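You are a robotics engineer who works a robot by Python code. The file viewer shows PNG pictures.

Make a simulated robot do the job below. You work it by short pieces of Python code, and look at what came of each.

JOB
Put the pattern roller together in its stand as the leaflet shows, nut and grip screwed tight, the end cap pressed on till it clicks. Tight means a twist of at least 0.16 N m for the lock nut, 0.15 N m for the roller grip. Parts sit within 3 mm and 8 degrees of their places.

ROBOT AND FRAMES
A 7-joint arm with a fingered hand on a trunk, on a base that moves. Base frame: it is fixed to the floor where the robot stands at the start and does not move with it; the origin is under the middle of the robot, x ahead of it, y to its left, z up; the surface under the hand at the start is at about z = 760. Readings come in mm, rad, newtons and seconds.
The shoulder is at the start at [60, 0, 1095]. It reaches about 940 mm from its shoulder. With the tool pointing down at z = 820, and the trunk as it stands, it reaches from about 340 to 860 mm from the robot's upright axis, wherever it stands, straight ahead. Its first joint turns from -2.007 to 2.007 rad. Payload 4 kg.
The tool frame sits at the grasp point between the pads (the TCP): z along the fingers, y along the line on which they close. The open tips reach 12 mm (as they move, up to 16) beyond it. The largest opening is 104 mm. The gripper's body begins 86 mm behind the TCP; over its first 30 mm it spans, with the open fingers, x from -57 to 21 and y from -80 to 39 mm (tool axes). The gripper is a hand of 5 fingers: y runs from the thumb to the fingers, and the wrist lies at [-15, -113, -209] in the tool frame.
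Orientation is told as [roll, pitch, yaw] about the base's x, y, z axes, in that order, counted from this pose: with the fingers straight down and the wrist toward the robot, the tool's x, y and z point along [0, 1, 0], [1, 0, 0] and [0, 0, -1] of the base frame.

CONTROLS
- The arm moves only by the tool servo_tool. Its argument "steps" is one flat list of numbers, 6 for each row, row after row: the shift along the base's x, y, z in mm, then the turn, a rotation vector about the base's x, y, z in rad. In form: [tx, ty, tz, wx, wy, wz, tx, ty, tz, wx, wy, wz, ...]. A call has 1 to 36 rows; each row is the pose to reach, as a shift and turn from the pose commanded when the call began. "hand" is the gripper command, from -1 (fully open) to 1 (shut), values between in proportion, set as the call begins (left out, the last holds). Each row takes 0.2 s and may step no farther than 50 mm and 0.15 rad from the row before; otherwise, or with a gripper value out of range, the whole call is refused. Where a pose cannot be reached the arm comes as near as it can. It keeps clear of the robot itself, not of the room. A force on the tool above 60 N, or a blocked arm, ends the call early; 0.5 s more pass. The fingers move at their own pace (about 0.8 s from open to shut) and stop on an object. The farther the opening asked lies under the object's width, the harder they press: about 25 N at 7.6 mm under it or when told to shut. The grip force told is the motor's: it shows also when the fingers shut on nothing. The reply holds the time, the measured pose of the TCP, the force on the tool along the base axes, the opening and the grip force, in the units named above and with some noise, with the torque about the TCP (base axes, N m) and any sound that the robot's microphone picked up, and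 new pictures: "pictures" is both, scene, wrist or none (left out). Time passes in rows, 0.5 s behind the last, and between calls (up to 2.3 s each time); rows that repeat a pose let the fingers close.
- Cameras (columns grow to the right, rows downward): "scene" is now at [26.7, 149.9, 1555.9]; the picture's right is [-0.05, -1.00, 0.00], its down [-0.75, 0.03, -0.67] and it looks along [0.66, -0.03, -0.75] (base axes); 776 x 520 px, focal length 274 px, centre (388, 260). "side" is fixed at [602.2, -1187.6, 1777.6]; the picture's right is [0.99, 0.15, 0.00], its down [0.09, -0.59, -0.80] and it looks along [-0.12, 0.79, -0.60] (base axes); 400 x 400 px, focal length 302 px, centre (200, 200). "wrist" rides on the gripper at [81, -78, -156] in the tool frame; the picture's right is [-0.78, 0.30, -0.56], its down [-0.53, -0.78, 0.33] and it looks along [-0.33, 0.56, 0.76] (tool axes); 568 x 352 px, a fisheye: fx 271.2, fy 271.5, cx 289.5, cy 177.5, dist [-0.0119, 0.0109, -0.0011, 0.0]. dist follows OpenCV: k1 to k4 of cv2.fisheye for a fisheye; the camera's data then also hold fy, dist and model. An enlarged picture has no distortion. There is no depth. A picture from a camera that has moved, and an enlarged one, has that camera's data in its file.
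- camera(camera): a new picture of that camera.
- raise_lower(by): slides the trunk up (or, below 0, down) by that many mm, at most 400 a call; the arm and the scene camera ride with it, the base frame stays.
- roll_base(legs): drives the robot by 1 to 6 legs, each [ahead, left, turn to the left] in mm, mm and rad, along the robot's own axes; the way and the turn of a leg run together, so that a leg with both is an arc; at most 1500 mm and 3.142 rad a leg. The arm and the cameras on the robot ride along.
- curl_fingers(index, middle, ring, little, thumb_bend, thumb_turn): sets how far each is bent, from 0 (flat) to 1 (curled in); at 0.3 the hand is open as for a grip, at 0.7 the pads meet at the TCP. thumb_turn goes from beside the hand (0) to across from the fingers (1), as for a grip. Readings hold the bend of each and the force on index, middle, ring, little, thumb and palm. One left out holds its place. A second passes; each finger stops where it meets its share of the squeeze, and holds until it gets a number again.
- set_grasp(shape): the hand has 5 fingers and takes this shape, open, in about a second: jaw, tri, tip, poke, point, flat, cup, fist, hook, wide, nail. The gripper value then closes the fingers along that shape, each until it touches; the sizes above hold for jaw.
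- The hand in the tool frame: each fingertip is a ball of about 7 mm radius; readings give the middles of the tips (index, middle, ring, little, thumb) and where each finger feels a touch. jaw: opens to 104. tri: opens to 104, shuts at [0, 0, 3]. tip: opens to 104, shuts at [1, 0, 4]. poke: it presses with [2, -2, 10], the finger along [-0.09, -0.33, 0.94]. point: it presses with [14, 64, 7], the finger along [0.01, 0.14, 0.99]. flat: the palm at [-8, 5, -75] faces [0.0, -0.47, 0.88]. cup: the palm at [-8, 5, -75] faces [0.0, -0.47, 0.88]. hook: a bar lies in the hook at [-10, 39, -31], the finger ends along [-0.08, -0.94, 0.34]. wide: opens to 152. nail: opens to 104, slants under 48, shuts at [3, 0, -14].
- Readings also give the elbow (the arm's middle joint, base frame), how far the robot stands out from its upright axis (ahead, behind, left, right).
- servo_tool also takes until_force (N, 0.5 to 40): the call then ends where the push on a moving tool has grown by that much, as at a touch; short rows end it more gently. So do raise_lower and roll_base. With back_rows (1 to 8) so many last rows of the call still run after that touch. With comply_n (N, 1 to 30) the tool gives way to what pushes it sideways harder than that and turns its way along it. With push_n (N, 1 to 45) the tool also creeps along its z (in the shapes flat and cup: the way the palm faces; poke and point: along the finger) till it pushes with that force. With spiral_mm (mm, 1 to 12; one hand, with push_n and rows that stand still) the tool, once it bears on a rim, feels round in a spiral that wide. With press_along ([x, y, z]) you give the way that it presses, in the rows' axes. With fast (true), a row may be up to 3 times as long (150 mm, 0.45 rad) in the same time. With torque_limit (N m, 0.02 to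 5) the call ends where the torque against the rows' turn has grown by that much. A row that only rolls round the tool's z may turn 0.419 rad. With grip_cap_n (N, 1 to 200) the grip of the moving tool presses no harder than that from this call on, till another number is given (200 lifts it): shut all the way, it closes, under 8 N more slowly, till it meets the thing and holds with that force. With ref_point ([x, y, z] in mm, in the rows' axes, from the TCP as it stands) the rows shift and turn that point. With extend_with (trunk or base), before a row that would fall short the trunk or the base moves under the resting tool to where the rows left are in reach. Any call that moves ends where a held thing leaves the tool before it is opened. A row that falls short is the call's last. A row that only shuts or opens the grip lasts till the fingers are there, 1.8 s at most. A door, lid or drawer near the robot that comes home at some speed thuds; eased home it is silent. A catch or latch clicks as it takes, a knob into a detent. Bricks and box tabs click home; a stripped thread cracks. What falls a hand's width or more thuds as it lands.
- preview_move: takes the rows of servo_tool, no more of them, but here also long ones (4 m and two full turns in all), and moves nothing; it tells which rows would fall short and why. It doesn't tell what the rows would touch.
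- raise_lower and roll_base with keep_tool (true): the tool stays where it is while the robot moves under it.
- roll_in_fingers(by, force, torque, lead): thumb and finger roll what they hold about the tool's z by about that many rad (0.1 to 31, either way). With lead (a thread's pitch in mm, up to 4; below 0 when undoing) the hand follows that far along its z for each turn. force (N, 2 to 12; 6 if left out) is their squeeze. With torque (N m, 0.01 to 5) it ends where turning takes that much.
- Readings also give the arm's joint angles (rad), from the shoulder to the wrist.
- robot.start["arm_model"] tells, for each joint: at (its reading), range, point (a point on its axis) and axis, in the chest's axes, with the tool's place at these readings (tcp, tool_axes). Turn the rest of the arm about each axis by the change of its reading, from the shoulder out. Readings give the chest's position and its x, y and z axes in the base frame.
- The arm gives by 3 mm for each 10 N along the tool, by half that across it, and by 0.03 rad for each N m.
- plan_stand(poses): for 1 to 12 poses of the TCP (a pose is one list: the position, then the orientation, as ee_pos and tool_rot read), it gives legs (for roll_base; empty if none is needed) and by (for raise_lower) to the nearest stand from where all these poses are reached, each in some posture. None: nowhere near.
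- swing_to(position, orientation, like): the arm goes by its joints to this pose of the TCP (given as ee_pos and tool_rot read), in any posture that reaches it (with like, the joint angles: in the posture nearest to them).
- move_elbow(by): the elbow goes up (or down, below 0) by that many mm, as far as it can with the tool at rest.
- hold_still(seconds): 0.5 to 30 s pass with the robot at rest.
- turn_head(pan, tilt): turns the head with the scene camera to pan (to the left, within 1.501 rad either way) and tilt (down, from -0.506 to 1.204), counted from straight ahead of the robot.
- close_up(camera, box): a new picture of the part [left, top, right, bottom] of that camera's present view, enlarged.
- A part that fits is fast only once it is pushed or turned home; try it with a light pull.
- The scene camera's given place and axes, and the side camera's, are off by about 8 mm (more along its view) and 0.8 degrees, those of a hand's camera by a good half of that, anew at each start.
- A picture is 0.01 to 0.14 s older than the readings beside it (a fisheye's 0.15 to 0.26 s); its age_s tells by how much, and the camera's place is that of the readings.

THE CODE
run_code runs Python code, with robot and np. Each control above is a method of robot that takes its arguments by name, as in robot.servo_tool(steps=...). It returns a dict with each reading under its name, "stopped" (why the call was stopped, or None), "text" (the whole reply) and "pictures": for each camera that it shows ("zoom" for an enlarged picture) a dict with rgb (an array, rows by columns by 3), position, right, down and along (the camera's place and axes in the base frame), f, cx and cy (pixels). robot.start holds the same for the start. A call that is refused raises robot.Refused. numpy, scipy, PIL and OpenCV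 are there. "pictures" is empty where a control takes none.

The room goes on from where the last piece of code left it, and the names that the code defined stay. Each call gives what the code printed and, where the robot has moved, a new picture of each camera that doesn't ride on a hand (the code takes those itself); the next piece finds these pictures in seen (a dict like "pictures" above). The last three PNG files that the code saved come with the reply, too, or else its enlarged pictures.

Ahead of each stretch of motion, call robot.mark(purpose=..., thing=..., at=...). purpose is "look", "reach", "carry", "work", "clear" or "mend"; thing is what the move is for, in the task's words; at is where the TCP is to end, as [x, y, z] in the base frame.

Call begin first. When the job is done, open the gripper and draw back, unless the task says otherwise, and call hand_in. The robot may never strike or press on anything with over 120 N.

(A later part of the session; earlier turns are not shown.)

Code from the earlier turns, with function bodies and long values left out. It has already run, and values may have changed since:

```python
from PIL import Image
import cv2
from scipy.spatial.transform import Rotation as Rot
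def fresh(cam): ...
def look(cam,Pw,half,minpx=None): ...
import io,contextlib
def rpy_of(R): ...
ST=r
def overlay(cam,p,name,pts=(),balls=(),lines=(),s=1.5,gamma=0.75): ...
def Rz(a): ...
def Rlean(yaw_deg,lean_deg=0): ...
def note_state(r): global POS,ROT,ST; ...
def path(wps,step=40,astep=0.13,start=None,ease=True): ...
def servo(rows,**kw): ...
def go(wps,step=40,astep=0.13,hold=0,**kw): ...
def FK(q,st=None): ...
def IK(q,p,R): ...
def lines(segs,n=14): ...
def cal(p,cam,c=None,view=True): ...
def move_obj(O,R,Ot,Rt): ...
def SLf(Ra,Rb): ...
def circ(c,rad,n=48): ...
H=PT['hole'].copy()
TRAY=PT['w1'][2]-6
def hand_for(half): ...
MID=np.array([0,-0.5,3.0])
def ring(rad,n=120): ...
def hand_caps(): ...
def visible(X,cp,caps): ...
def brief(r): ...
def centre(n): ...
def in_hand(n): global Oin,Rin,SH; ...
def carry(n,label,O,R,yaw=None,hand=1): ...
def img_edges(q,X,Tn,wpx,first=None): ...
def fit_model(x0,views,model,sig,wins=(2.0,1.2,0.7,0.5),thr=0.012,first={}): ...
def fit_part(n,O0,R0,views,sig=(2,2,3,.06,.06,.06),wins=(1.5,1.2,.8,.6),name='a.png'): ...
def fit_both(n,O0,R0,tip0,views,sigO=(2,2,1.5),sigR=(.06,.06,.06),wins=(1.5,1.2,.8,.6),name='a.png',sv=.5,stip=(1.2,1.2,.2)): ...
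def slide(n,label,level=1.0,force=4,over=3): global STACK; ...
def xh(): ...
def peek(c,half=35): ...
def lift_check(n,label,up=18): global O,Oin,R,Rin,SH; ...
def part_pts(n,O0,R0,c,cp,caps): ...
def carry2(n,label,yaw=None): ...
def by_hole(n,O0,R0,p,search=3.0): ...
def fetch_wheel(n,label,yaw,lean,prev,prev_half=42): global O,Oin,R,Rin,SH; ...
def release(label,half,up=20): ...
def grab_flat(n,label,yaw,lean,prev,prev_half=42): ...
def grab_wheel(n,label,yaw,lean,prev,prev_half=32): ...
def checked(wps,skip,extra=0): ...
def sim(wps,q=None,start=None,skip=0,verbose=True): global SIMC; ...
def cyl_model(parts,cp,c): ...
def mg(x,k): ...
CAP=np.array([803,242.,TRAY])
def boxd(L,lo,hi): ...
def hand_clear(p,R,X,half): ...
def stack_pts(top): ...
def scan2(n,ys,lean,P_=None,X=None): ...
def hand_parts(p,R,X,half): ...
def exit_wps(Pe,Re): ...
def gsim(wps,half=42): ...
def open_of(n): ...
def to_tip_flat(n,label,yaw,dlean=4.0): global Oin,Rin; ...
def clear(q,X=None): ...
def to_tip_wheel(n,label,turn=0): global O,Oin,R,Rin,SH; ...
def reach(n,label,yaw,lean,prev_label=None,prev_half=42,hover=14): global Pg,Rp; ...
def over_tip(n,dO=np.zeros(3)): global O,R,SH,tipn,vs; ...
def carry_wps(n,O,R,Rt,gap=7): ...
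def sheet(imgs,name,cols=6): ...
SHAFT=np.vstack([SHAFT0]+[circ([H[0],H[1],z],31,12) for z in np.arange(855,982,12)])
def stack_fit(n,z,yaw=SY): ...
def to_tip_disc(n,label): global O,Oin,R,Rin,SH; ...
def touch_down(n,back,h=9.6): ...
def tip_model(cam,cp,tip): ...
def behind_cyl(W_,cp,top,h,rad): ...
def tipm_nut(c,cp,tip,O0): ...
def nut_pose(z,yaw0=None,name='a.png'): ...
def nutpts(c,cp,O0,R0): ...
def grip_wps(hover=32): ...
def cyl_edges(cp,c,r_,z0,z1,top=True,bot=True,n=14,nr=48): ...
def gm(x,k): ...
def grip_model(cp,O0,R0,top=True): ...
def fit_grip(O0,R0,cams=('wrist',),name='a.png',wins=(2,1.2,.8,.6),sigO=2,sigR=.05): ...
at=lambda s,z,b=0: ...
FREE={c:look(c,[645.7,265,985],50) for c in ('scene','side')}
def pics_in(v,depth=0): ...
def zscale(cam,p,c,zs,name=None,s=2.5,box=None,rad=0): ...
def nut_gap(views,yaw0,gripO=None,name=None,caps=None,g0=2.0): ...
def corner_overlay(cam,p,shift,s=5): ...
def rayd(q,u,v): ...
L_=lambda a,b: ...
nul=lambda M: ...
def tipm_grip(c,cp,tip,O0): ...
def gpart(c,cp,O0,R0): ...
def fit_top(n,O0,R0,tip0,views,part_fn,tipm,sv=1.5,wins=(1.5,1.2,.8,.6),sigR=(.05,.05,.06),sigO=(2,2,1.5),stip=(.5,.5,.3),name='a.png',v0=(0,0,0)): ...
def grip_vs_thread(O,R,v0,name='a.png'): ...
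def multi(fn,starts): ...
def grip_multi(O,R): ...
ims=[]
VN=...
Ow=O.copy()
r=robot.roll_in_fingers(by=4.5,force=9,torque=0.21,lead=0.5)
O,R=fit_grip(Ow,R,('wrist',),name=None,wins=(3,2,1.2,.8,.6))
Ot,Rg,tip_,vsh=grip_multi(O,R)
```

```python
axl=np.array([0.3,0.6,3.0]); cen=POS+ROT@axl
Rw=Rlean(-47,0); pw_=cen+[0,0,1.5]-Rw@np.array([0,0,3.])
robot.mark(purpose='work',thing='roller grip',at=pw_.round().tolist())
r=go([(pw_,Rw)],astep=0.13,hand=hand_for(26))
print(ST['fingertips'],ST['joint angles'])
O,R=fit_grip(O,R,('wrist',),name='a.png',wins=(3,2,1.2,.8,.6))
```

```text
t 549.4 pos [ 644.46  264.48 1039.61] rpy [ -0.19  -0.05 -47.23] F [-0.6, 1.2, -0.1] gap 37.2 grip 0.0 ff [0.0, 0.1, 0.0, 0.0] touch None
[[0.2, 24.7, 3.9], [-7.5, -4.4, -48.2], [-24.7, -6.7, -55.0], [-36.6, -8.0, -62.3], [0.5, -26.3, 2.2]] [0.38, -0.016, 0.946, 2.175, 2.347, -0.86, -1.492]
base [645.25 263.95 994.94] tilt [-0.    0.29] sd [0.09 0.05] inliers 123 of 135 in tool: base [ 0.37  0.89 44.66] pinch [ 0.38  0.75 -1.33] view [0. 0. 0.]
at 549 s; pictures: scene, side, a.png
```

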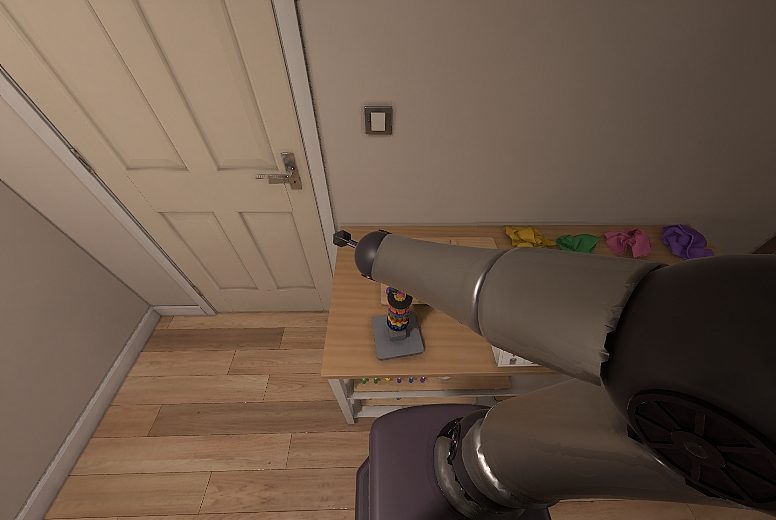

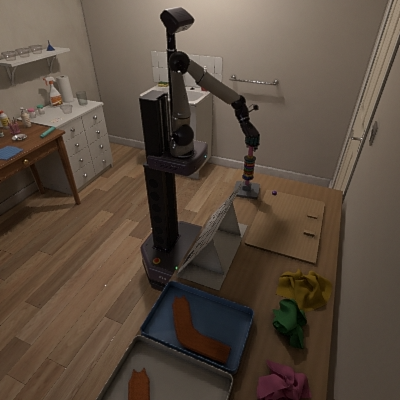

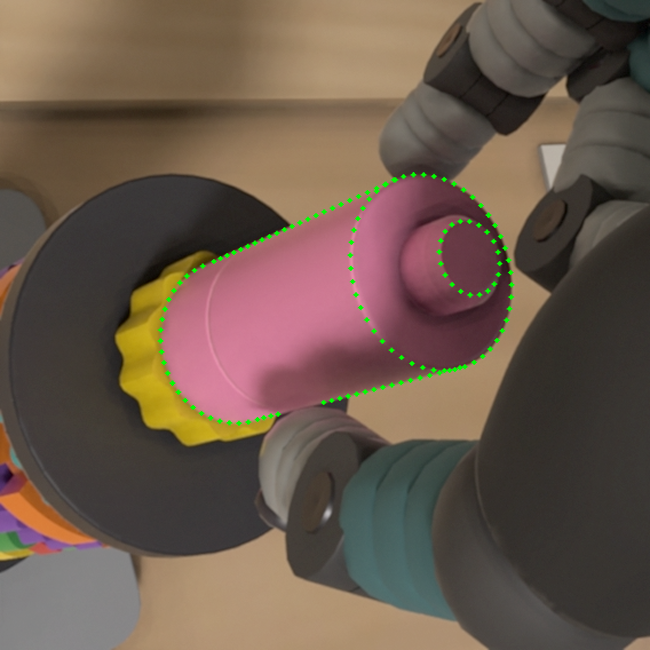

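```python
r=servo([[0]*6]*4,hand=1,grip_cap_n=200); print(ST['fingertips'],ST['moment'])
rows=[[0,0,0,0,0,-0.055*k] for k in range(1,29)]
print(robot.preview_move(steps=np.array(rows).ravel().tolist())['text'][:200])
assert ST['grip_force']>15 and ST['finger_gap']>17
r=servo(rows,torque_limit=0.2); print(ST['text'])
for c in ('side','scene'): fresh(c)
ims=[]
for c,P_,h in (('wrist',[645.7,265,1020],55),('side',[645.7,265,1015],55),('scene',[645.7,265,790],90)):
    im=overlay(c,look(c,P_,h),None,s=1,gamma=0.6); im=cv2.resize(im,None,fx=520/im.shape[0],fy=520/im.shape[0]); ims.append(im[:,(im.shape[1]-520)//2:(im.shape[1]+520)//2])
sheet(ims,'b.png',3)
```

```text
t 551.7 pos [ 644.55  264.53 1039.37] rpy [ -0.16  -0.06 -47.26] F [0.0, -0.5, -0.1] gap 18.6 grip 24.9 ff [22.5, 0.0, 22.3, 0.0] touch [[0.6, 11.7, 4.4], None, None, None, [-0.4, -14.2, 2.8]]
[[-0.1, 14.5, 4.4], [-7.3, -2.1, -58.2], [-25.0, -5.2, -65.5], [-36.1, -6.3, -69.2], [0.3, -19.2, 2.7]] [0.02, 0.01, 0.01]
every row is in reach
fingertips at the last pose, as now bent (base frame): [[633.0, 254.0, 1035.0], [640.0, 271.0, 1097.0], [630.0, 285.0, 1104.0], [623.0, 294.0, 1109.0], [657.0, 277.0, 1036.0]]
t 554.3 pos [ 645.06  264.13 1039.74] rpy [ -0.03  -0.53 -72.31] F [0.0, -0.7, -0.9] gap 16.7 grip 24.9 ff [26.4, 0.1, 25.2, 0.1] touch [[1.6, 11.1, 4.3], None, None, None, [-4.1, -14.3, 2.1]]
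    stopped in row 9: the torque grew by the amount asked; the commanded pose is now the measured one
time: 554.3
ee_pos: [643.9, 264.1, 1038.6]
tool_rot: [-0.003, -0.01, -1.263]
force: [0.0, -0.7, -0.9]
moment: [-0.03, -0.02, 0.23]
finger_gap: 16.7
grip_force: 24.9
shape: tip
bend: [0.64, 1.0, 1.0, 1.0, 0.62, 1.0]
finger forces: [26.4, 0.1, 0.0, 0.1, 25.2, 0.1]
fingertips: [[3.2, 15.4, 3.5], [-7.7, -2.6, -58.8], [-25.2, -4.1, -65.5], [-37.4, -4.8, -70.9], [-4.7, -18.1, 2.5]]
touch: [[1.6, 11.1, 4.3], -, -, -, [-4.1, -14.3, 2.1]]
joint angles: [0.241, 0.195, 0.948, 2.039, 2.285, -1.262, -1.021]
elbow: [346.4, 210.8, 1438.6]
joints allow a turn about the tool's z of: [4.538, -1.047]
trunk travel left (down, up): [-675.0, 315.0]
robot x, y, heading: [229.6, 257.4, -0.239]
stands out: [444.0, 276.0, 276.0, 276.0]
chest position: [227.9, 258.1, 1095.5]
chest axes: [[0.9715, -0.237, -0.0009], [0.237, 0.9715, -0.0009], [0.0011, 0.0007, 1.0]]
head pan, tilt: [-0.047, 0.841]
stopped in row 9: the torque grew by the amount asked; the commanded pose is now the measured one
at 554 s; pictures: scene, side, b.png
```

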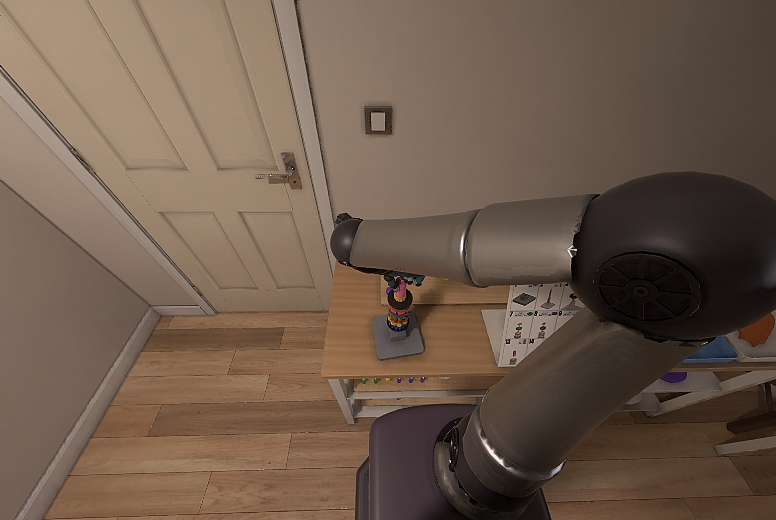

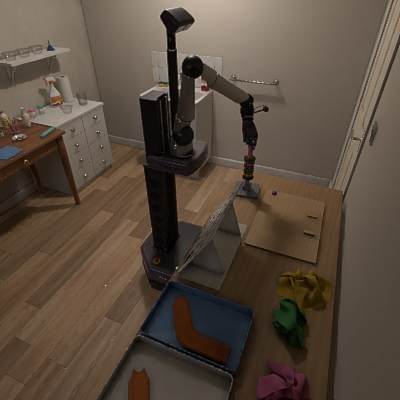

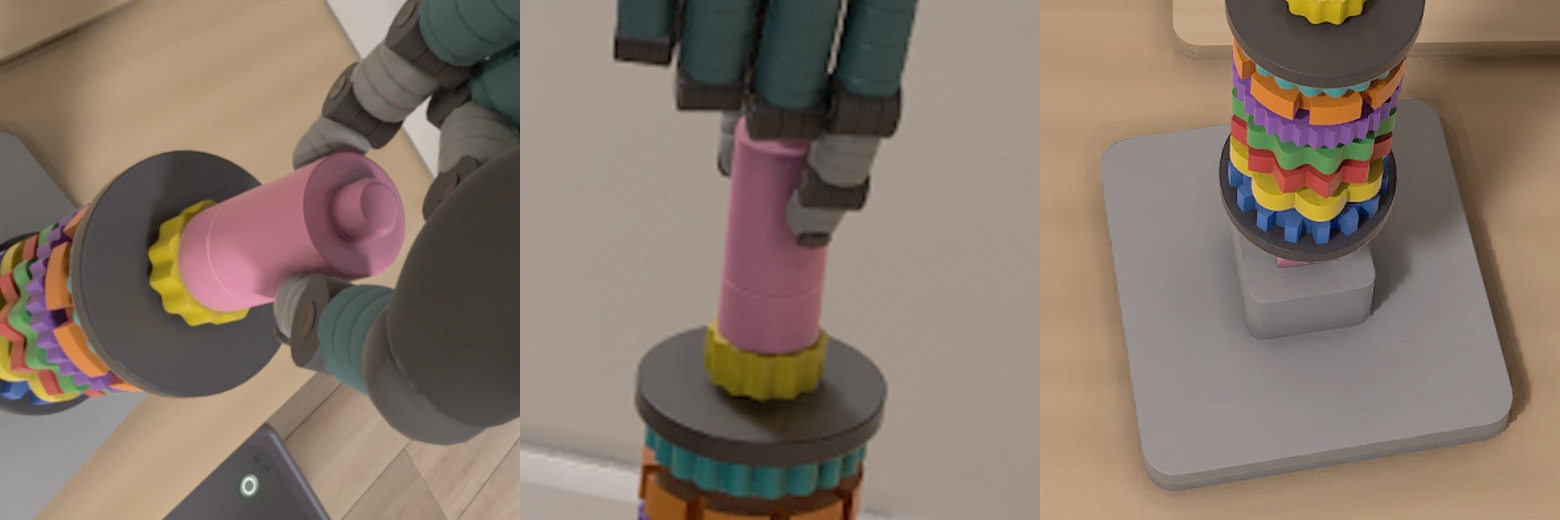

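```python
TOPZ=1059.
SHAFT=np.vstack([SHAFT]+[circ([H[0],H[1],z],13,10) for z in np.arange(995,1052,8)]+[circ([H[0],H[1],1059],6,6)])
pc_s=look('side',CAP+[0,0,8],28); pc_c=FREE['scene']
def cap_edges(cp,c,r_,h1,r2,h2):
    X,Tn=cyl_edges(cp,c,r_,0.0,h1,top=False,n=6); A,B=ring(r2,40); d=cp-c; back=(A[:,:2]@d[:2])<-0.3*r2*np.linalg.norm(d[:2])
    return np.r_[X,A[back]+[0,0,h2]],np.r_[Tn,B[back]]
ims=[overlay('side',pc_s,None,pts=np.vstack([circ(CAP+[0,0,z],14,24) for z in (0,15)]),s=1.5,gamma=0.6),overlay('side',pc_s,None,s=1.5,gamma=0.6)]
sheet(ims,'a.png',2)
PC=CAP+[0,0,9.6]
for y in range(-40,-170,-15):
    q=np.array(ST['joint angles']); p0,R0=FK(q)[:2]; R_=Rlean(y,0); p=PC-R_@MID
    for rw in path([(p,R_)],start=(p0,R0),step=30,astep=.1,ease=False): q,e=IK(q,p0+rw[:3],Rot.from_rotvec(rw[3:]).as_matrix()@R0)
    print(y,'%.3f'%e,{k:round(float(v)) for k,v in clear(q,SHAFT).items()},q.round(2))
```

```text
-40 0.000 {'fore': -36, 'wrist': -6, 'palm': 37, 'cam': 113, 'fing': 73, 'upper': 176} [ 0.06  1.02  0.57  1.79  1.29 -0.84 -0.89]
-55 0.000 {'fore': -19, 'wrist': 20, 'palm': 44, 'cam': 138, 'fing': 84, 'upper': 162} [ 0.01  1.05  0.57  1.71  1.48 -0.98 -0.8 ]
-70 0.000 {'fore': -2, 'wrist': 44, 'palm': 55, 'cam': 160, 'fing': 97, 'upper': 148} [-0.04  1.09  0.57  1.6   1.66 -1.11 -0.72]
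-85 0.000 {'fore': 12, 'wrist': 60, 'palm': 66, 'cam': 179, 'fing': 86, 'upper': 132} [-0.08  1.13  0.57  1.49  1.82 -1.24 -0.63]
-100 0.000 {'fore': 22, 'wrist': 74, 'palm': 70, 'cam': 193, 'fing': 73, 'upper': 117} [-0.1   1.17  0.57  1.36  1.97 -1.35 -0.53]
-115 0.000 {'fore': 28, 'wrist': 87, 'palm': 66, 'cam': 203, 'fing': 62, 'upper': 102} [-0.11  1.22  0.56  1.23  2.11 -1.46 -0.42]
-130 0.000 {'fore': 31, 'wrist': 99, 'palm': 62, 'cam': 209, 'fing': 54, 'upper': 88} [-0.12  1.27  0.56  1.11  2.25 -1.55 -0.3 ]
-145 0.000 {'fore': 34, 'wrist': 109, 'palm': 60, 'cam': 210, 'fing': 49, 'upper': 76} [-0.11  1.31  0.55  0.99  2.38 -1.62 -0.16]
-160 0.000 {'fore': 37, 'wrist': 118, 'palm': 60, 'cam': 208, 'fing': 48, 'upper': 69} [-0.09  1.34  0.54  0.91  2.52 -1.67 -0.  ]
at 554 s; pictures: a.png
```

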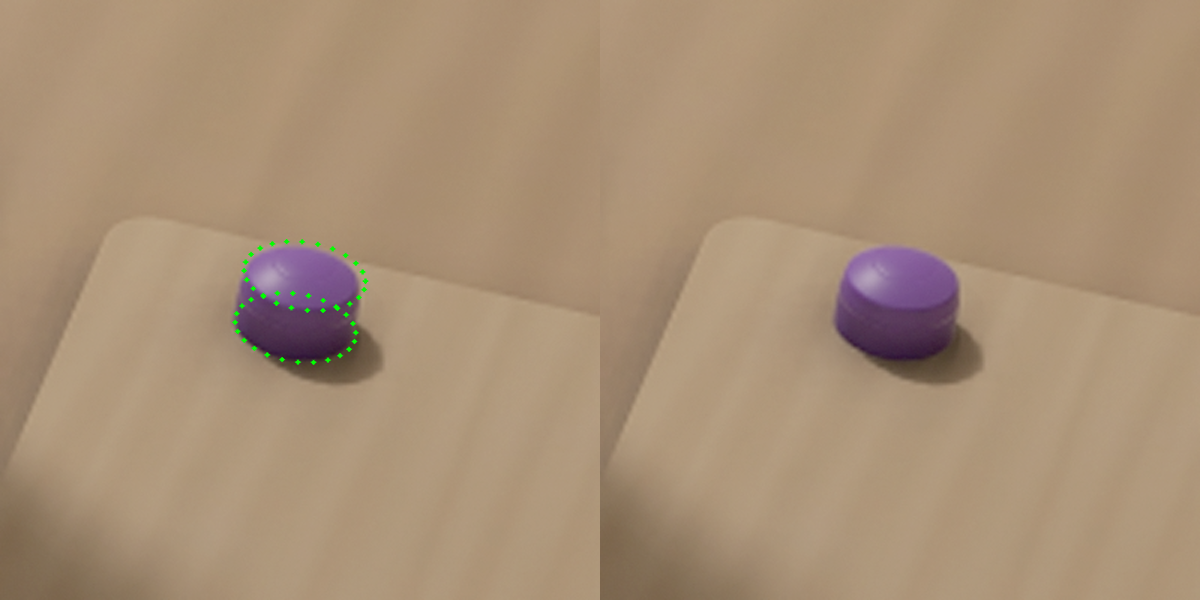

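```python
Rp=Rlean(-125,0); Pg=CAP+[0,0,9.6]-Rp@MID
def cap_wps(start=None,hover=24):
    p0,R0=(POS,ROT) if start is None else start
    Pe=Pg+[0,0,hover]; S_=SLf(R0,Rp); d=Pe-p0; d[2]=0; L=np.linalg.norm(d); u=d/L
    at=lambda s,z:np.r_[(p0+u*s)[:2],z]
    return [(at(15,1086),S_(0.05)),(at(85,1078),S_(0.5)),(at(L-12,985),S_(0.9)),(at(L,Pe[2]+60),Rp),(Pe,Rp)]
st=(POS+[0,0,40],ROT); q=IK(np.array(ST['joint angles']),*st)[0]
rows=path(cap_wps(st),start=st)
for rw in rows:
    q,e=IK(q,st[0]+rw[:3],Rot.from_rotvec(rw[3:]).as_matrix()@ROT); print((st[0]+rw[:3]).round(),{k:round(float(v)) for k,v in clear(q,SHAFT).items()},round(min(clear(q).values())),'%.3f'%e)
print(q.round(2))
print(robot.preview_move(steps=np.vstack([[0,0,40,0,0,0],rows+[0,0,40,0,0,0]]).ravel().tolist())['text'][:300])
```

```text
[ 661.  262. 1086.] {'fore': 202, 'wrist': 106, 'palm': 62, 'cam': 185, 'fing': 32, 'upper': 286} 212 0.000
[ 685.  258. 1085.] {'fore': 200, 'wrist': 106, 'palm': 64, 'cam': 194, 'fing': 35, 'upper': 282} 213 0.000
[ 703.  256. 1083.] {'fore': 201, 'wrist': 108, 'palm': 67, 'cam': 203, 'fing': 38, 'upper': 276} 215 0.000
[ 721.  253. 1080.] {'fore': 202, 'wrist': 112, 'palm': 70, 'cam': 214, 'fing': 42, 'upper': 268} 217 0.000
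[ 740.  251. 1072.] {'fore': 199, 'wrist': 116, 'palm': 73, 'cam': 224, 'fing': 46, 'upper': 257} 221 0.000
[ 761.  248. 1049.] {'fore': 185, 'wrist': 114, 'palm': 70, 'cam': 228, 'fing': 51, 'upper': 240} 225 0.000
[ 779.  245. 1018.] {'fore': 165, 'wrist': 111, 'palm': 68, 'cam': 229, 'fing': 56, 'upper': 219} 232 0.000
[791. 243. 984.] {'fore': 143, 'wrist': 108, 'palm': 70, 'cam': 227, 'fing': 51, 'upper': 199} 240 0.000
[797. 242. 948.] {'fore': 121, 'wrist': 106, 'palm': 69, 'cam': 224, 'fing': 53, 'upper': 181} 249 0.000
[801. 242. 912.] {'fore': 99, 'wrist': 105, 'palm': 62, 'cam': 223, 'fing': 54, 'upper': 163} 257 0.000
[803. 242. 875.] {'fore': 78, 'wrist': 97, 'palm': 63, 'cam': 214, 'fing': 56, 'upper': 144} 256 0.000
[803. 242. 839.] {'fore': 58, 'wrist': 95, 'palm': 63, 'cam': 208, 'fing': 56, 'upper': 125} 243 0.000
[803. 242. 817.] {'fore': 47, 'wrist': 95, 'palm': 63, 'cam': 207, 'fing': 56, 'upper': 112} 236 0.000
[803. 242. 808.] {'fore': 42, 'wrist': 95, 'palm': 63, 'cam': 207, 'fing': 56, 'upper': 107} 233 0.000
[-0.1   1.21  0.58  1.17  2.2  -1.56 -0.34]
every row is in reach
fingertips at the last pose, as now bent (base frame): [[795.0, 228.0, 803.0], [796.0, 248.0, 866.0], [783.0, 259.0, 872.0], [774.0, 267.0, 878.0], [808.0, 259.0, 805.0]]
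at 554 s; pictures: scene, side
```

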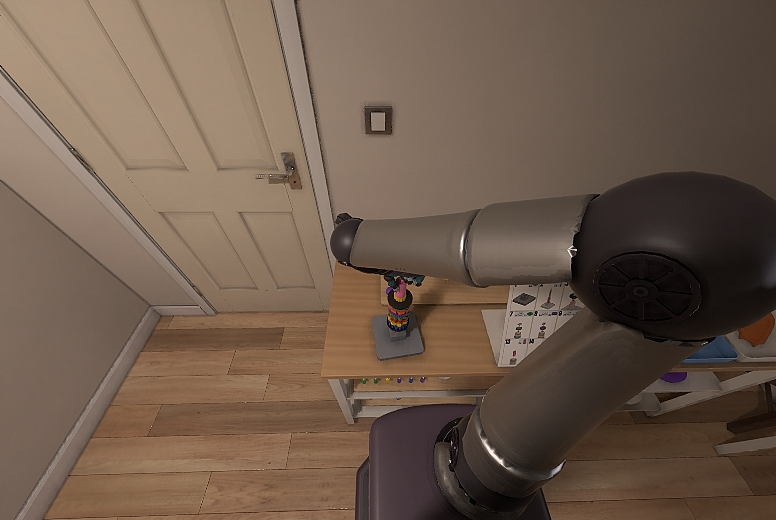

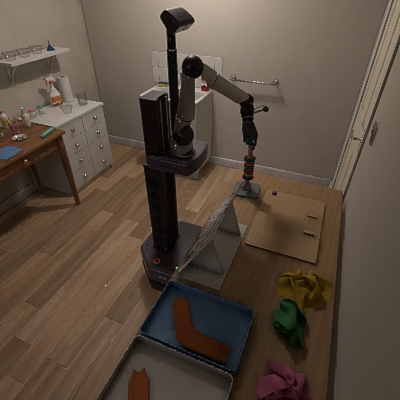

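```python
robot.mark(purpose='clear',thing='roller grip',at=(POS+[0,0,40]).round().tolist())
servo([[0]*6,[0]*6,[0,0,12,0,0,0],[0,0,40,0,0,0]],hand=hand_for(30))
rows=checked(cap_wps(),3)
robot.mark(purpose='reach',thing='end cap',at=Pg.round().tolist())
r=servo(rows)
print({k:round(float(v)) for k,v in clear(r['joint angles'],SHAFT).items()},r['joint angles'],ST['fingertips'])
for c in ('side','scene'): fresh(c)
pw=look('wrist',CAP+[0,0,8],32); ps=look('side',CAP+[0,0,15],45)
sheet([overlay('wrist',pw,None,pts=np.vstack([circ(CAP+[0,0,z],14,24) for z in (0,15)]),s=1.2,gamma=0.6),overlay('side',ps,None,s=1.7,gamma=0.6)],'a.png',2)
Image.fromarray(overlay('side',look('side',[720,265,1000],260),None,s=2,gamma=0.6)).save('b.png')
```

```text
t 556.6 pos [ 643.71  263.97 1077.68] rpy [ -0.12  -0.33 -72.41] F [0.0, -0.4, 0.6] gap 45.5 grip 0.1 ff [0.1, 0.1, 0.0, 0.0] touch None
14 rows; easel [244, 327, 260, 382, 212, 234] shaft {'fore': 42, 'wrist': 95, 'cam': 184, 'upper': 107, 'palm': 62, 'fing': 41} ik err 0.000
t 559.8 pos [801.68 239.57 809.66] rpy [   0.32   -0.12 -124.89] F [0.6, -0.1, 0.3] gap 45.5 grip 0.1 ff [0.0, 0.0, 0.1, 0.0] touch None
{'fore': 44, 'wrist': 94, 'palm': 63, 'cam': 206, 'fing': 56, 'upper': 110} [-0.098, 1.196, 0.579, 1.183, 2.204, -1.55, -0.34] [[0.7, 30.4, 4.3], [-9.3, -4.1, -47.8], [-24.7, -7.5, -55.7], [-36.5, -7.8, -62.1], [-0.3, -31.3, 2.3]]
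at 560 s; pictures: scene, side, a.png, b.png
```

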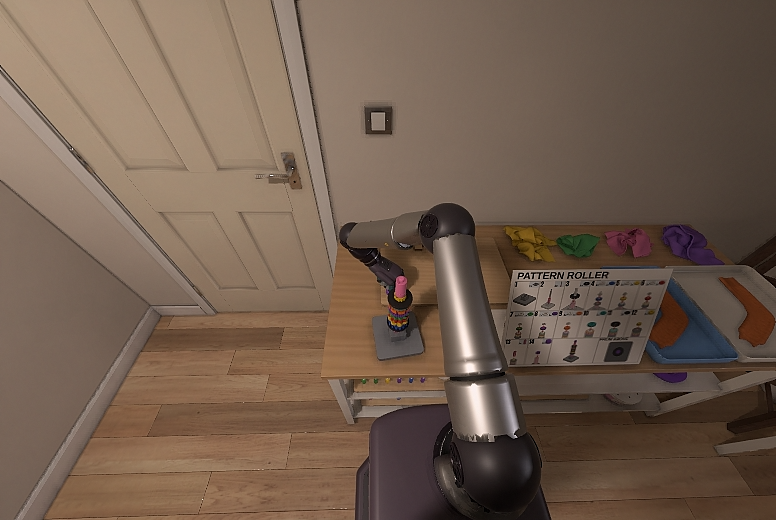

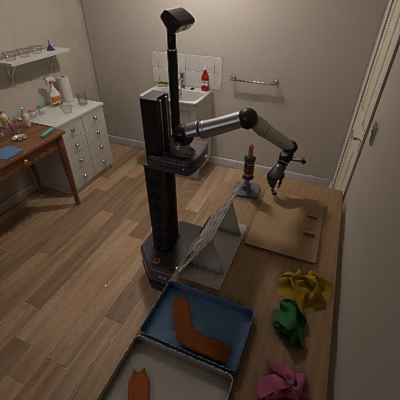

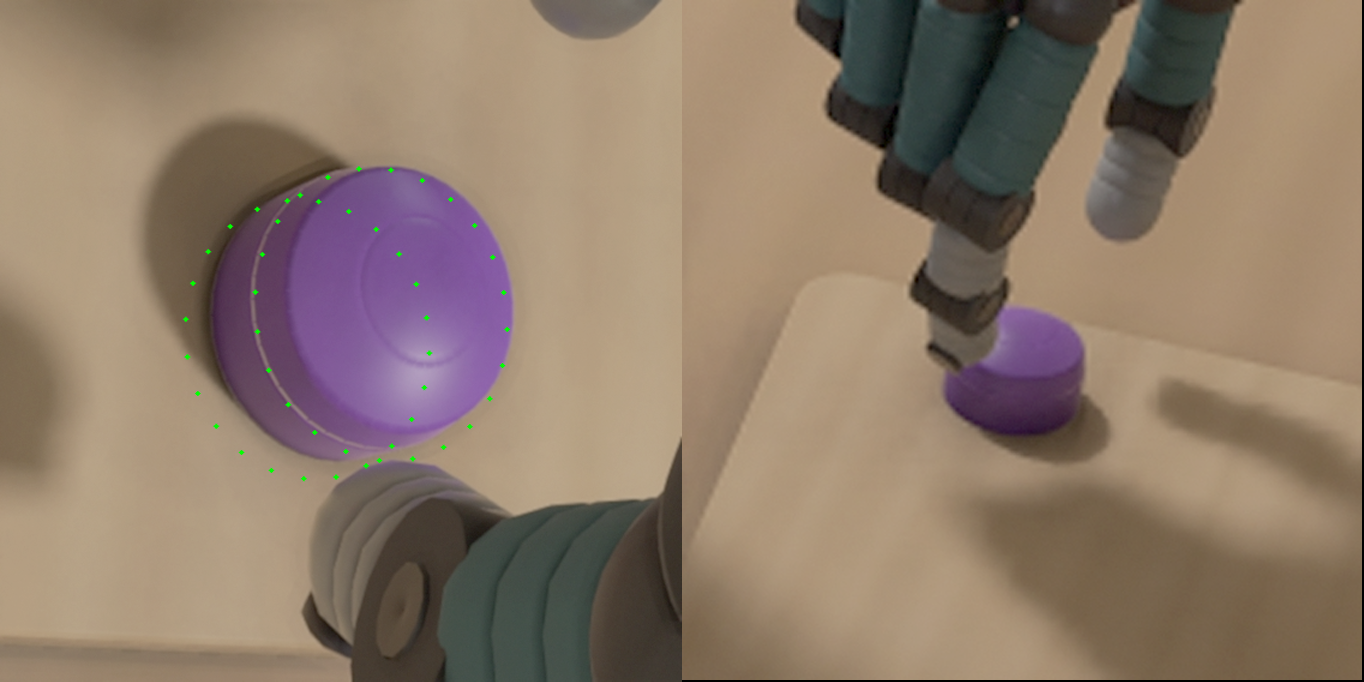

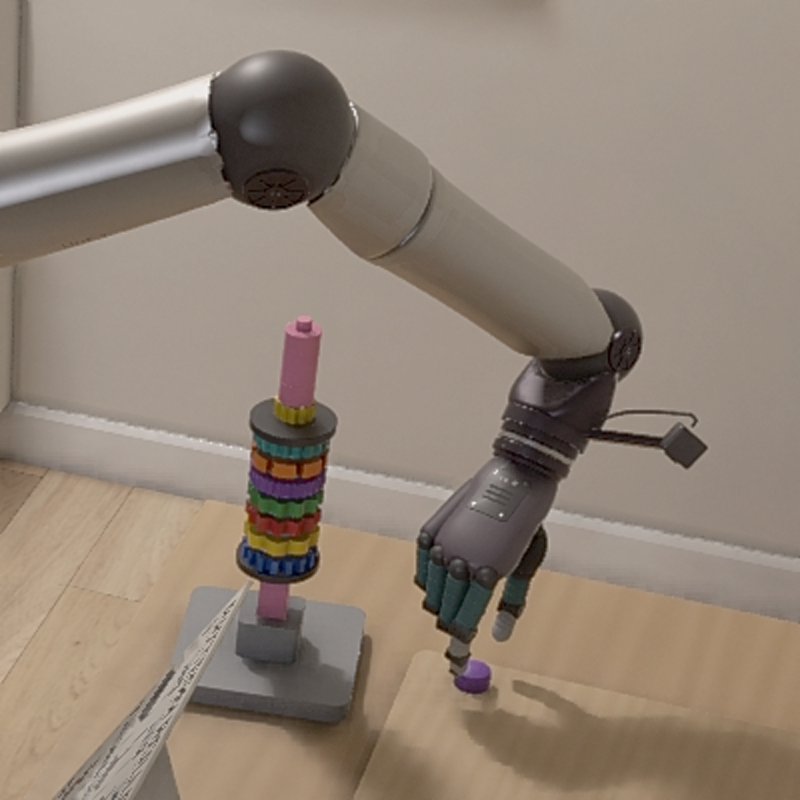

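```python
def cap_pts(cl,g,top=True):
    """cl: camera in the cap's frame; g=(r, r_rim, z_rim, r_top, z_top)"""
    A,B=ring(1,60); u_=cl[:2]/np.linalg.norm(cl[:2]); f_=A[:,:2]@u_
    s=np.array([-u_[1],u_[0],0]); Xl,Tl=lines([(k*g[0]*s+[0,0,1],k*g[0]*s+[0,0,8]) for k in (1,-1)],5)
    X=[A[f_>0.05]*g[0],A*g[1]+[0,0,g[2]],Xl]; Tn=[B[f_>0.05],B,Tl]
    if top: X+=[A[::2]*g[3]+[0,0,g[4]]]; Tn+=[B[::2]]
    return np.vstack(X),np.vstack(Tn)
views=[('wrist',pw,'w'),('side',pc_s,'s')]
cps={'w':cal(pw,'wrist')['position'],'s':cal(pc_s,'side')['position']}
def cm(x,k):
    c=np.array([x[0],x[1],TRAY+x[2]])+(x[8:11] if k=='s' else 0)
    X,Tn=cap_pts(cps[k]-CAP,x[3:8],k=='w'); return X+c,Tn
x0=np.array([801.3,240,0,14,13,15,6.3,17.3,1.7,2,0])
x,sd,info=fit_model(x0,views,cm,[3,3,0.8,1,1,2,1,2,2,2,1.5],wins=(2,1.2,0.8,0.5),thr=0.005)
print(x,sd,info)
sheet([overlay(c,p,None,pts=cm(x,k)[0],s=700/p['rgb'].shape[0],gamma=0.6) for c,p,k in views],'a.png',2)
```

```text
[800.49 240.81   0.66  13.9   12.84  13.9    6.96  17.94   2.13   1.84  -0.63] [0.31 0.05 0.51 0.06 0.04 0.11 0.04 0.12 0.45 1.53 0.98] inliers 155 of 228
at 560 s; pictures: a.png
```

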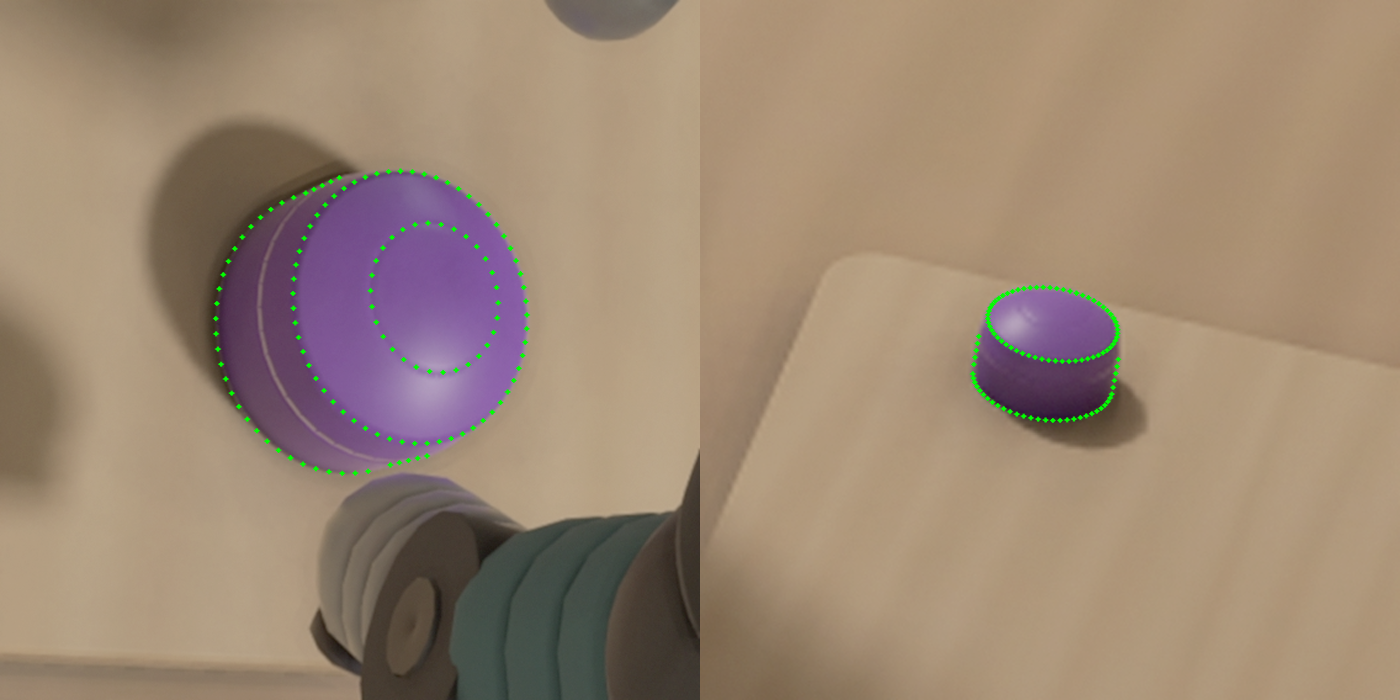

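```python
CG=np.array([14.0,12.9,13.95,7.0,18.0]); CB=np.array([x[0],x[1],TRAY+x[2]])
print((CB+[0,0,9.6]-POS)@ROT)
```

```text
[-1.85 -0.4  28.22]
at 560 s; pictures: none, as the robot has not moved
```

```python
d=CB+[0,0,9.0]-(POS+ROT@np.array([0.2,1.3,3.0])); dz=d[2]; print(d)
rows=[[d[0],d[1],dz+z,0,0,0] for z in (15,8,4,2,0.5,-1,-2.2,-3.4,-4.6,-4.6+0.9)]
r=servo(rows,until_force=2,back_rows=1,hand=hand_for(27))
print(ST['fingertips'])
def cap_model(cp,O0,R0,top=True):
    X,Tn=cap_pts((cp-O0)@R0,CG,top); ok=visible(X@R0.T+O0,cp,hand_caps()); return X[ok],Tn[ok]
def fit_cap(O0,R0,cams=('wrist',),name='a.png',wins=(2,1.2,.8,.5),sigO=2,sigR=.05):
    for c in cams:
        if c!='wrist': fresh(c)
    views=[(c,look(c,O0+R0[:,2]*9,34),c) for c in cams]
    sg={k:cap_model(cal(p,c)['position'],O0,R0,c=='wrist') for c,p,k in views}; piv=np.array([0,0,9.])
    def model(x,k):
        R=Rot.from_rotvec([x[3],x[4],0]).as_matrix()@R0; X,Tn=sg[k]
        return (X-piv)@R.T+O0+R0@piv+x[:3]+(x[5:8] if k!='wrist' else 0),Tn@R.T
    x,sd,info=fit_model(np.zeros(8),views,model,[sigO]*3+[sigR]*2+[2]*3,wins=wins,thr=0.005)
    R=Rot.from_rotvec([x[3],x[4],0]).as_matrix()@R0; O=O0+R0@piv+x[:3]-R@piv
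    print('base',O,'tilt',np.degrees(R[:2,2]),'sd',np.degrees(sd[3:5]),info,'in tool: base',(O-POS)@ROT,'view',x[5:])
    if name: sheet([overlay(c,p,None,pts=model(x,k)[0],s=650/p['rgb'].shape[0],gamma=0.6) for c,p,k in views],name,3)
    return O,R
O,R=fit_cap(CB,np.eye(3),('wrist','side'),sigR=0.002,wins=(3,2,1.2,.8,.5))
```

```text
[ -0.62   2.44 -25.83]
t 562.8 pos [802.02 242.22 786.09] rpy [   0.38   -0.12 -124.86] F [-0.7, 0.5, 0.4] gap 39.0 grip 0.0 ff [0.1, 0.0, 0.0, 0.1] touch None
    a touch in row 7; it went on from row 10
[[-0.4, 26.5, 3.9], [-9.1, -3.5, -47.4], [-25.0, -6.9, -54.2], [-36.5, -7.8, -62.1], [0.0, -27.9, 3.8]]
base [800.01 240.07 773.6 ] tilt [-0.01 -0.03] sd [0.1 0.1] inliers 113 of 188 in tool: base [-0.51  2.89 12.49] view [ 2.03 -0.52  0.12]
at 563 s; pictures: scene, side, a.png
```

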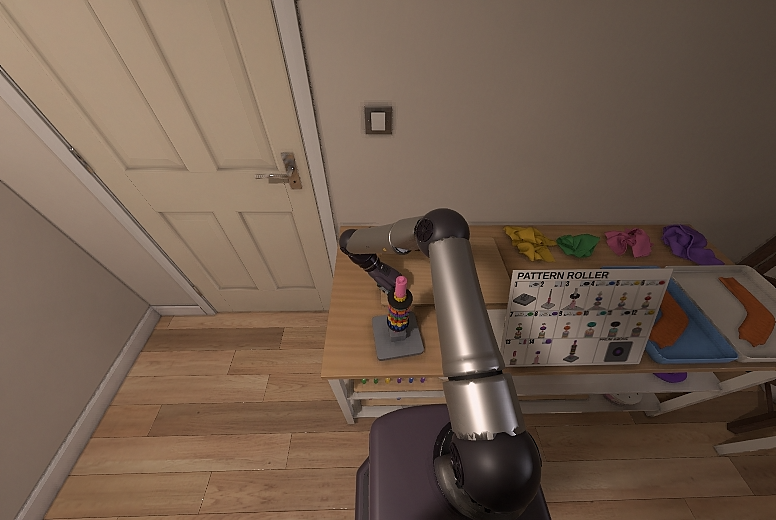

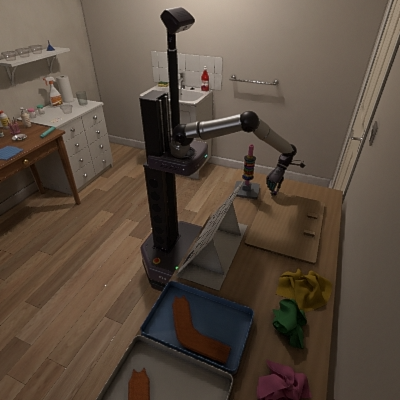

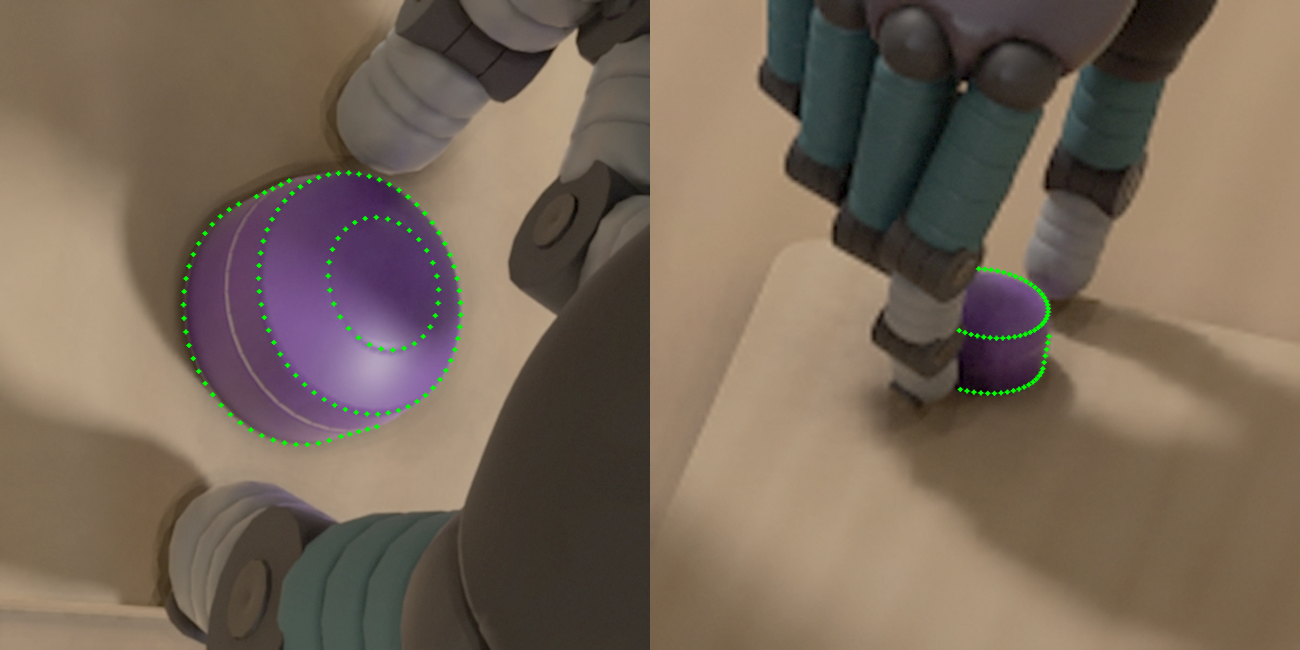

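```python
r=servo([[0]*6]*5,hand=1,grip_cap_n=7.5); print(ST['fingertips'])
O,R=fit_cap(O,R,('wrist','side'),wins=(3,2,1.2,.8,.5))
```

```text
t 564.9 pos [802.81 243.89 784.81] rpy [   0.39   -0.06 -124.9 ] F [0.0, -0.1, 2.5] gap 21.3 grip 7.2 ff [7.6, 0.1, 7.5, 0.1] touch [[-0.3, 14.2, 5.0], None, None, None, [-0.1, -13.7, 4.3]]
[[-0.4, 19.4, 4.4], [-7.8, -3.4, -57.9], [-25.8, -5.7, -64.2], [-36.9, -6.5, -69.8], [0.2, -19.0, 3.4]]
base [803.72 242.69 774.22] tilt [-2.77  0.07] sd [0.29 0.34] inliers 71 of 159 in tool: base [ 1.36  0.46 10.59] view [-0.15 -0.72 -1.19]
at 565 s; pictures: scene, side, a.png
```

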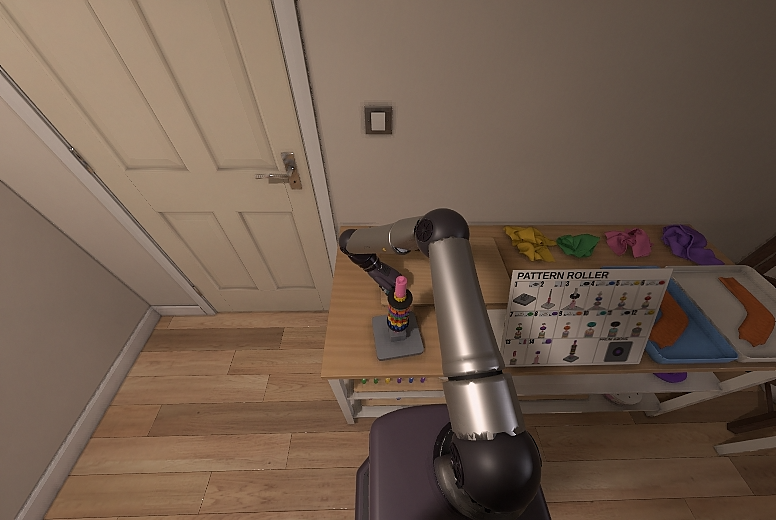

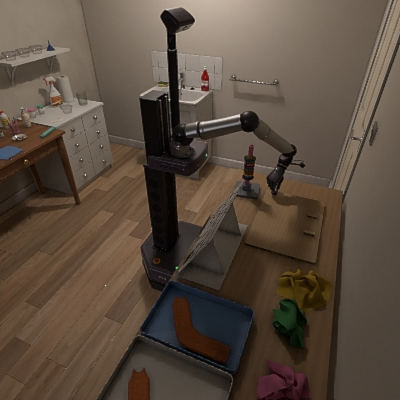

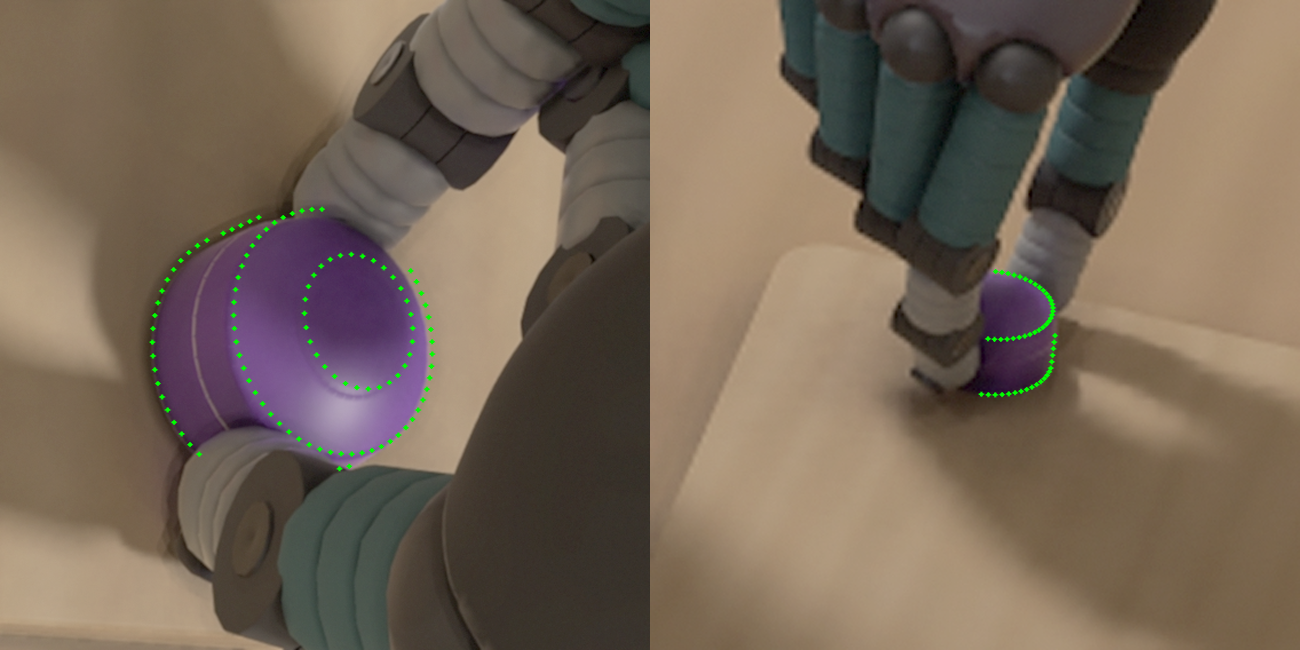

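```python
STUD=np.array([645.6,264.9,1058.7])
Ol=np.array([-0.2,0.9,12.5]); O=POS+ROT@Ol; R=np.eye(3); Rl=ROT.T@R
pt,Rtt=move_obj(O,R,STUD+[-1,-1.2,8],Rz(np.radians(57))); print(pt,np.degrees(rpy_of(Rtt)))
S_=SLf(ROT,Rtt); d=pt-POS; d[2]=0; L=np.linalg.norm(d); u=d/L
at=lambda s,z:np.r_[(POS+u*s)[:2],z]
wps=[(at(0,POS[2]+14),ROT),(at(2,POS[2]+90),S_(0.02)),(at(14,990),S_(0.15)),(at(L-80,pt[2]+2),S_(0.6)),(at(L-28,pt[2]+10),S_(0.96)),(pt,Rtt)]
rows=checked(wps,-4); print((POS+rows[:,:3]).round().tolist())
robot.mark(purpose='carry',thing='end cap',at=pt.round().tolist())
r=servo(rows,grip_cap_n=9); print(ST['fingertips'],ST['joint angles'])
best=None
for dx in (-1.2,1.2):
  for dy in (-1.2,1.2):
    with contextlib.redirect_stdout(io.StringIO()) as so: res=fit_cap(POS+ROT@(Ol+[dx,dy,0]),ROT@Rl,name=None)
    k=int(so.getvalue().split('inliers ')[1].split()[0]); print(so.getvalue().strip())
    if best is None or k>best[0]: best=(k,res)
O,R=fit_cap(*best[1],('wrist','side','scene'))
```

```text
[ 644.36  264.59 1079.2 ] [  0.39  -0.06 -67.9 ]
15 rows; easel [244, 328, 257, 384, 211, 234] shaft {'fore': 40, 'wrist': 94, 'palm': 59, 'cam': 175, 'fing': 46, 'upper': 104} ik err 0.000
[[803.0, 244.0, 803.0], [802.0, 244.0, 840.0], [801.0, 244.0, 877.0], [799.0, 244.0, 913.0], [795.0, 245.0, 950.0], [790.0, 246.0, 986.0], [778.0, 247.0, 1021.0], [760.0, 249.0, 1049.0], [742.0, 252.0, 1070.0], [724.0, 254.0, 1081.0], [710.0, 256.0, 1085.0], [696.0, 258.0, 1088.0], [673.0, 261.0, 1089.0], [653.0, 263.0, 1083.0], [644.0, 265.0, 1079.0]]
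t 568.5 pos [ 645.26  264.35 1079.04] rpy [ -0.01  -0.19 -68.28] F [0.4, -0.1, -0.6] gap 20.7 grip 8.8 ff [8.9, 0.0, 8.9, 0.0] touch [[0.4, 13.3, 4.7], None, None, None, [-0.2, -12.8, 4.4]]
[[0.4, 18.5, 3.8], [-7.8, -3.4, -57.9], [-24.7, -3.3, -66.0], [-36.9, -6.5, -69.8], [0.2, -19.0, 3.4]] [0.387, 0.066, 1.04, 1.998, 2.388, -1.244, -1.234]
base [ 645.39  263.53 1065.48] tilt [ 1.05 -0.78] sd [0.23 0.18] inliers 86 of 95 in tool: base [-0.17  0.76 13.56] view [0. 0. 0.]
base [ 645.4   263.66 1065.62] tilt [ 1.09 -0.89] sd [0.24 0.19] inliers 83 of 97 in tool: base [-0.12  0.64 13.42] view [0. 0. 0.]
base [ 645.39  263.73 1065.8 ] tilt [ 1.08 -0.68] sd [0.22 0.19] inliers 87 of 97 in tool: base [-0.1   0.58 13.23] view [0. 0. 0.]
base [ 645.36  263.5  1065.41] tilt [ 1.17 -0.7 ] sd [0.24 0.19] inliers 81 of 101 in tool: base [-0.22  0.78 13.63] view [0. 0. 0.]
base [ 645.34  263.77 1065.74] tilt [ 1.37 -1.09] sd [0.19 0.15] inliers 143 of 202 in tool: base [-0.14  0.52 13.29] view [-0.01  0.87  0.27]
at 568 s; pictures: scene, side, a.png
```

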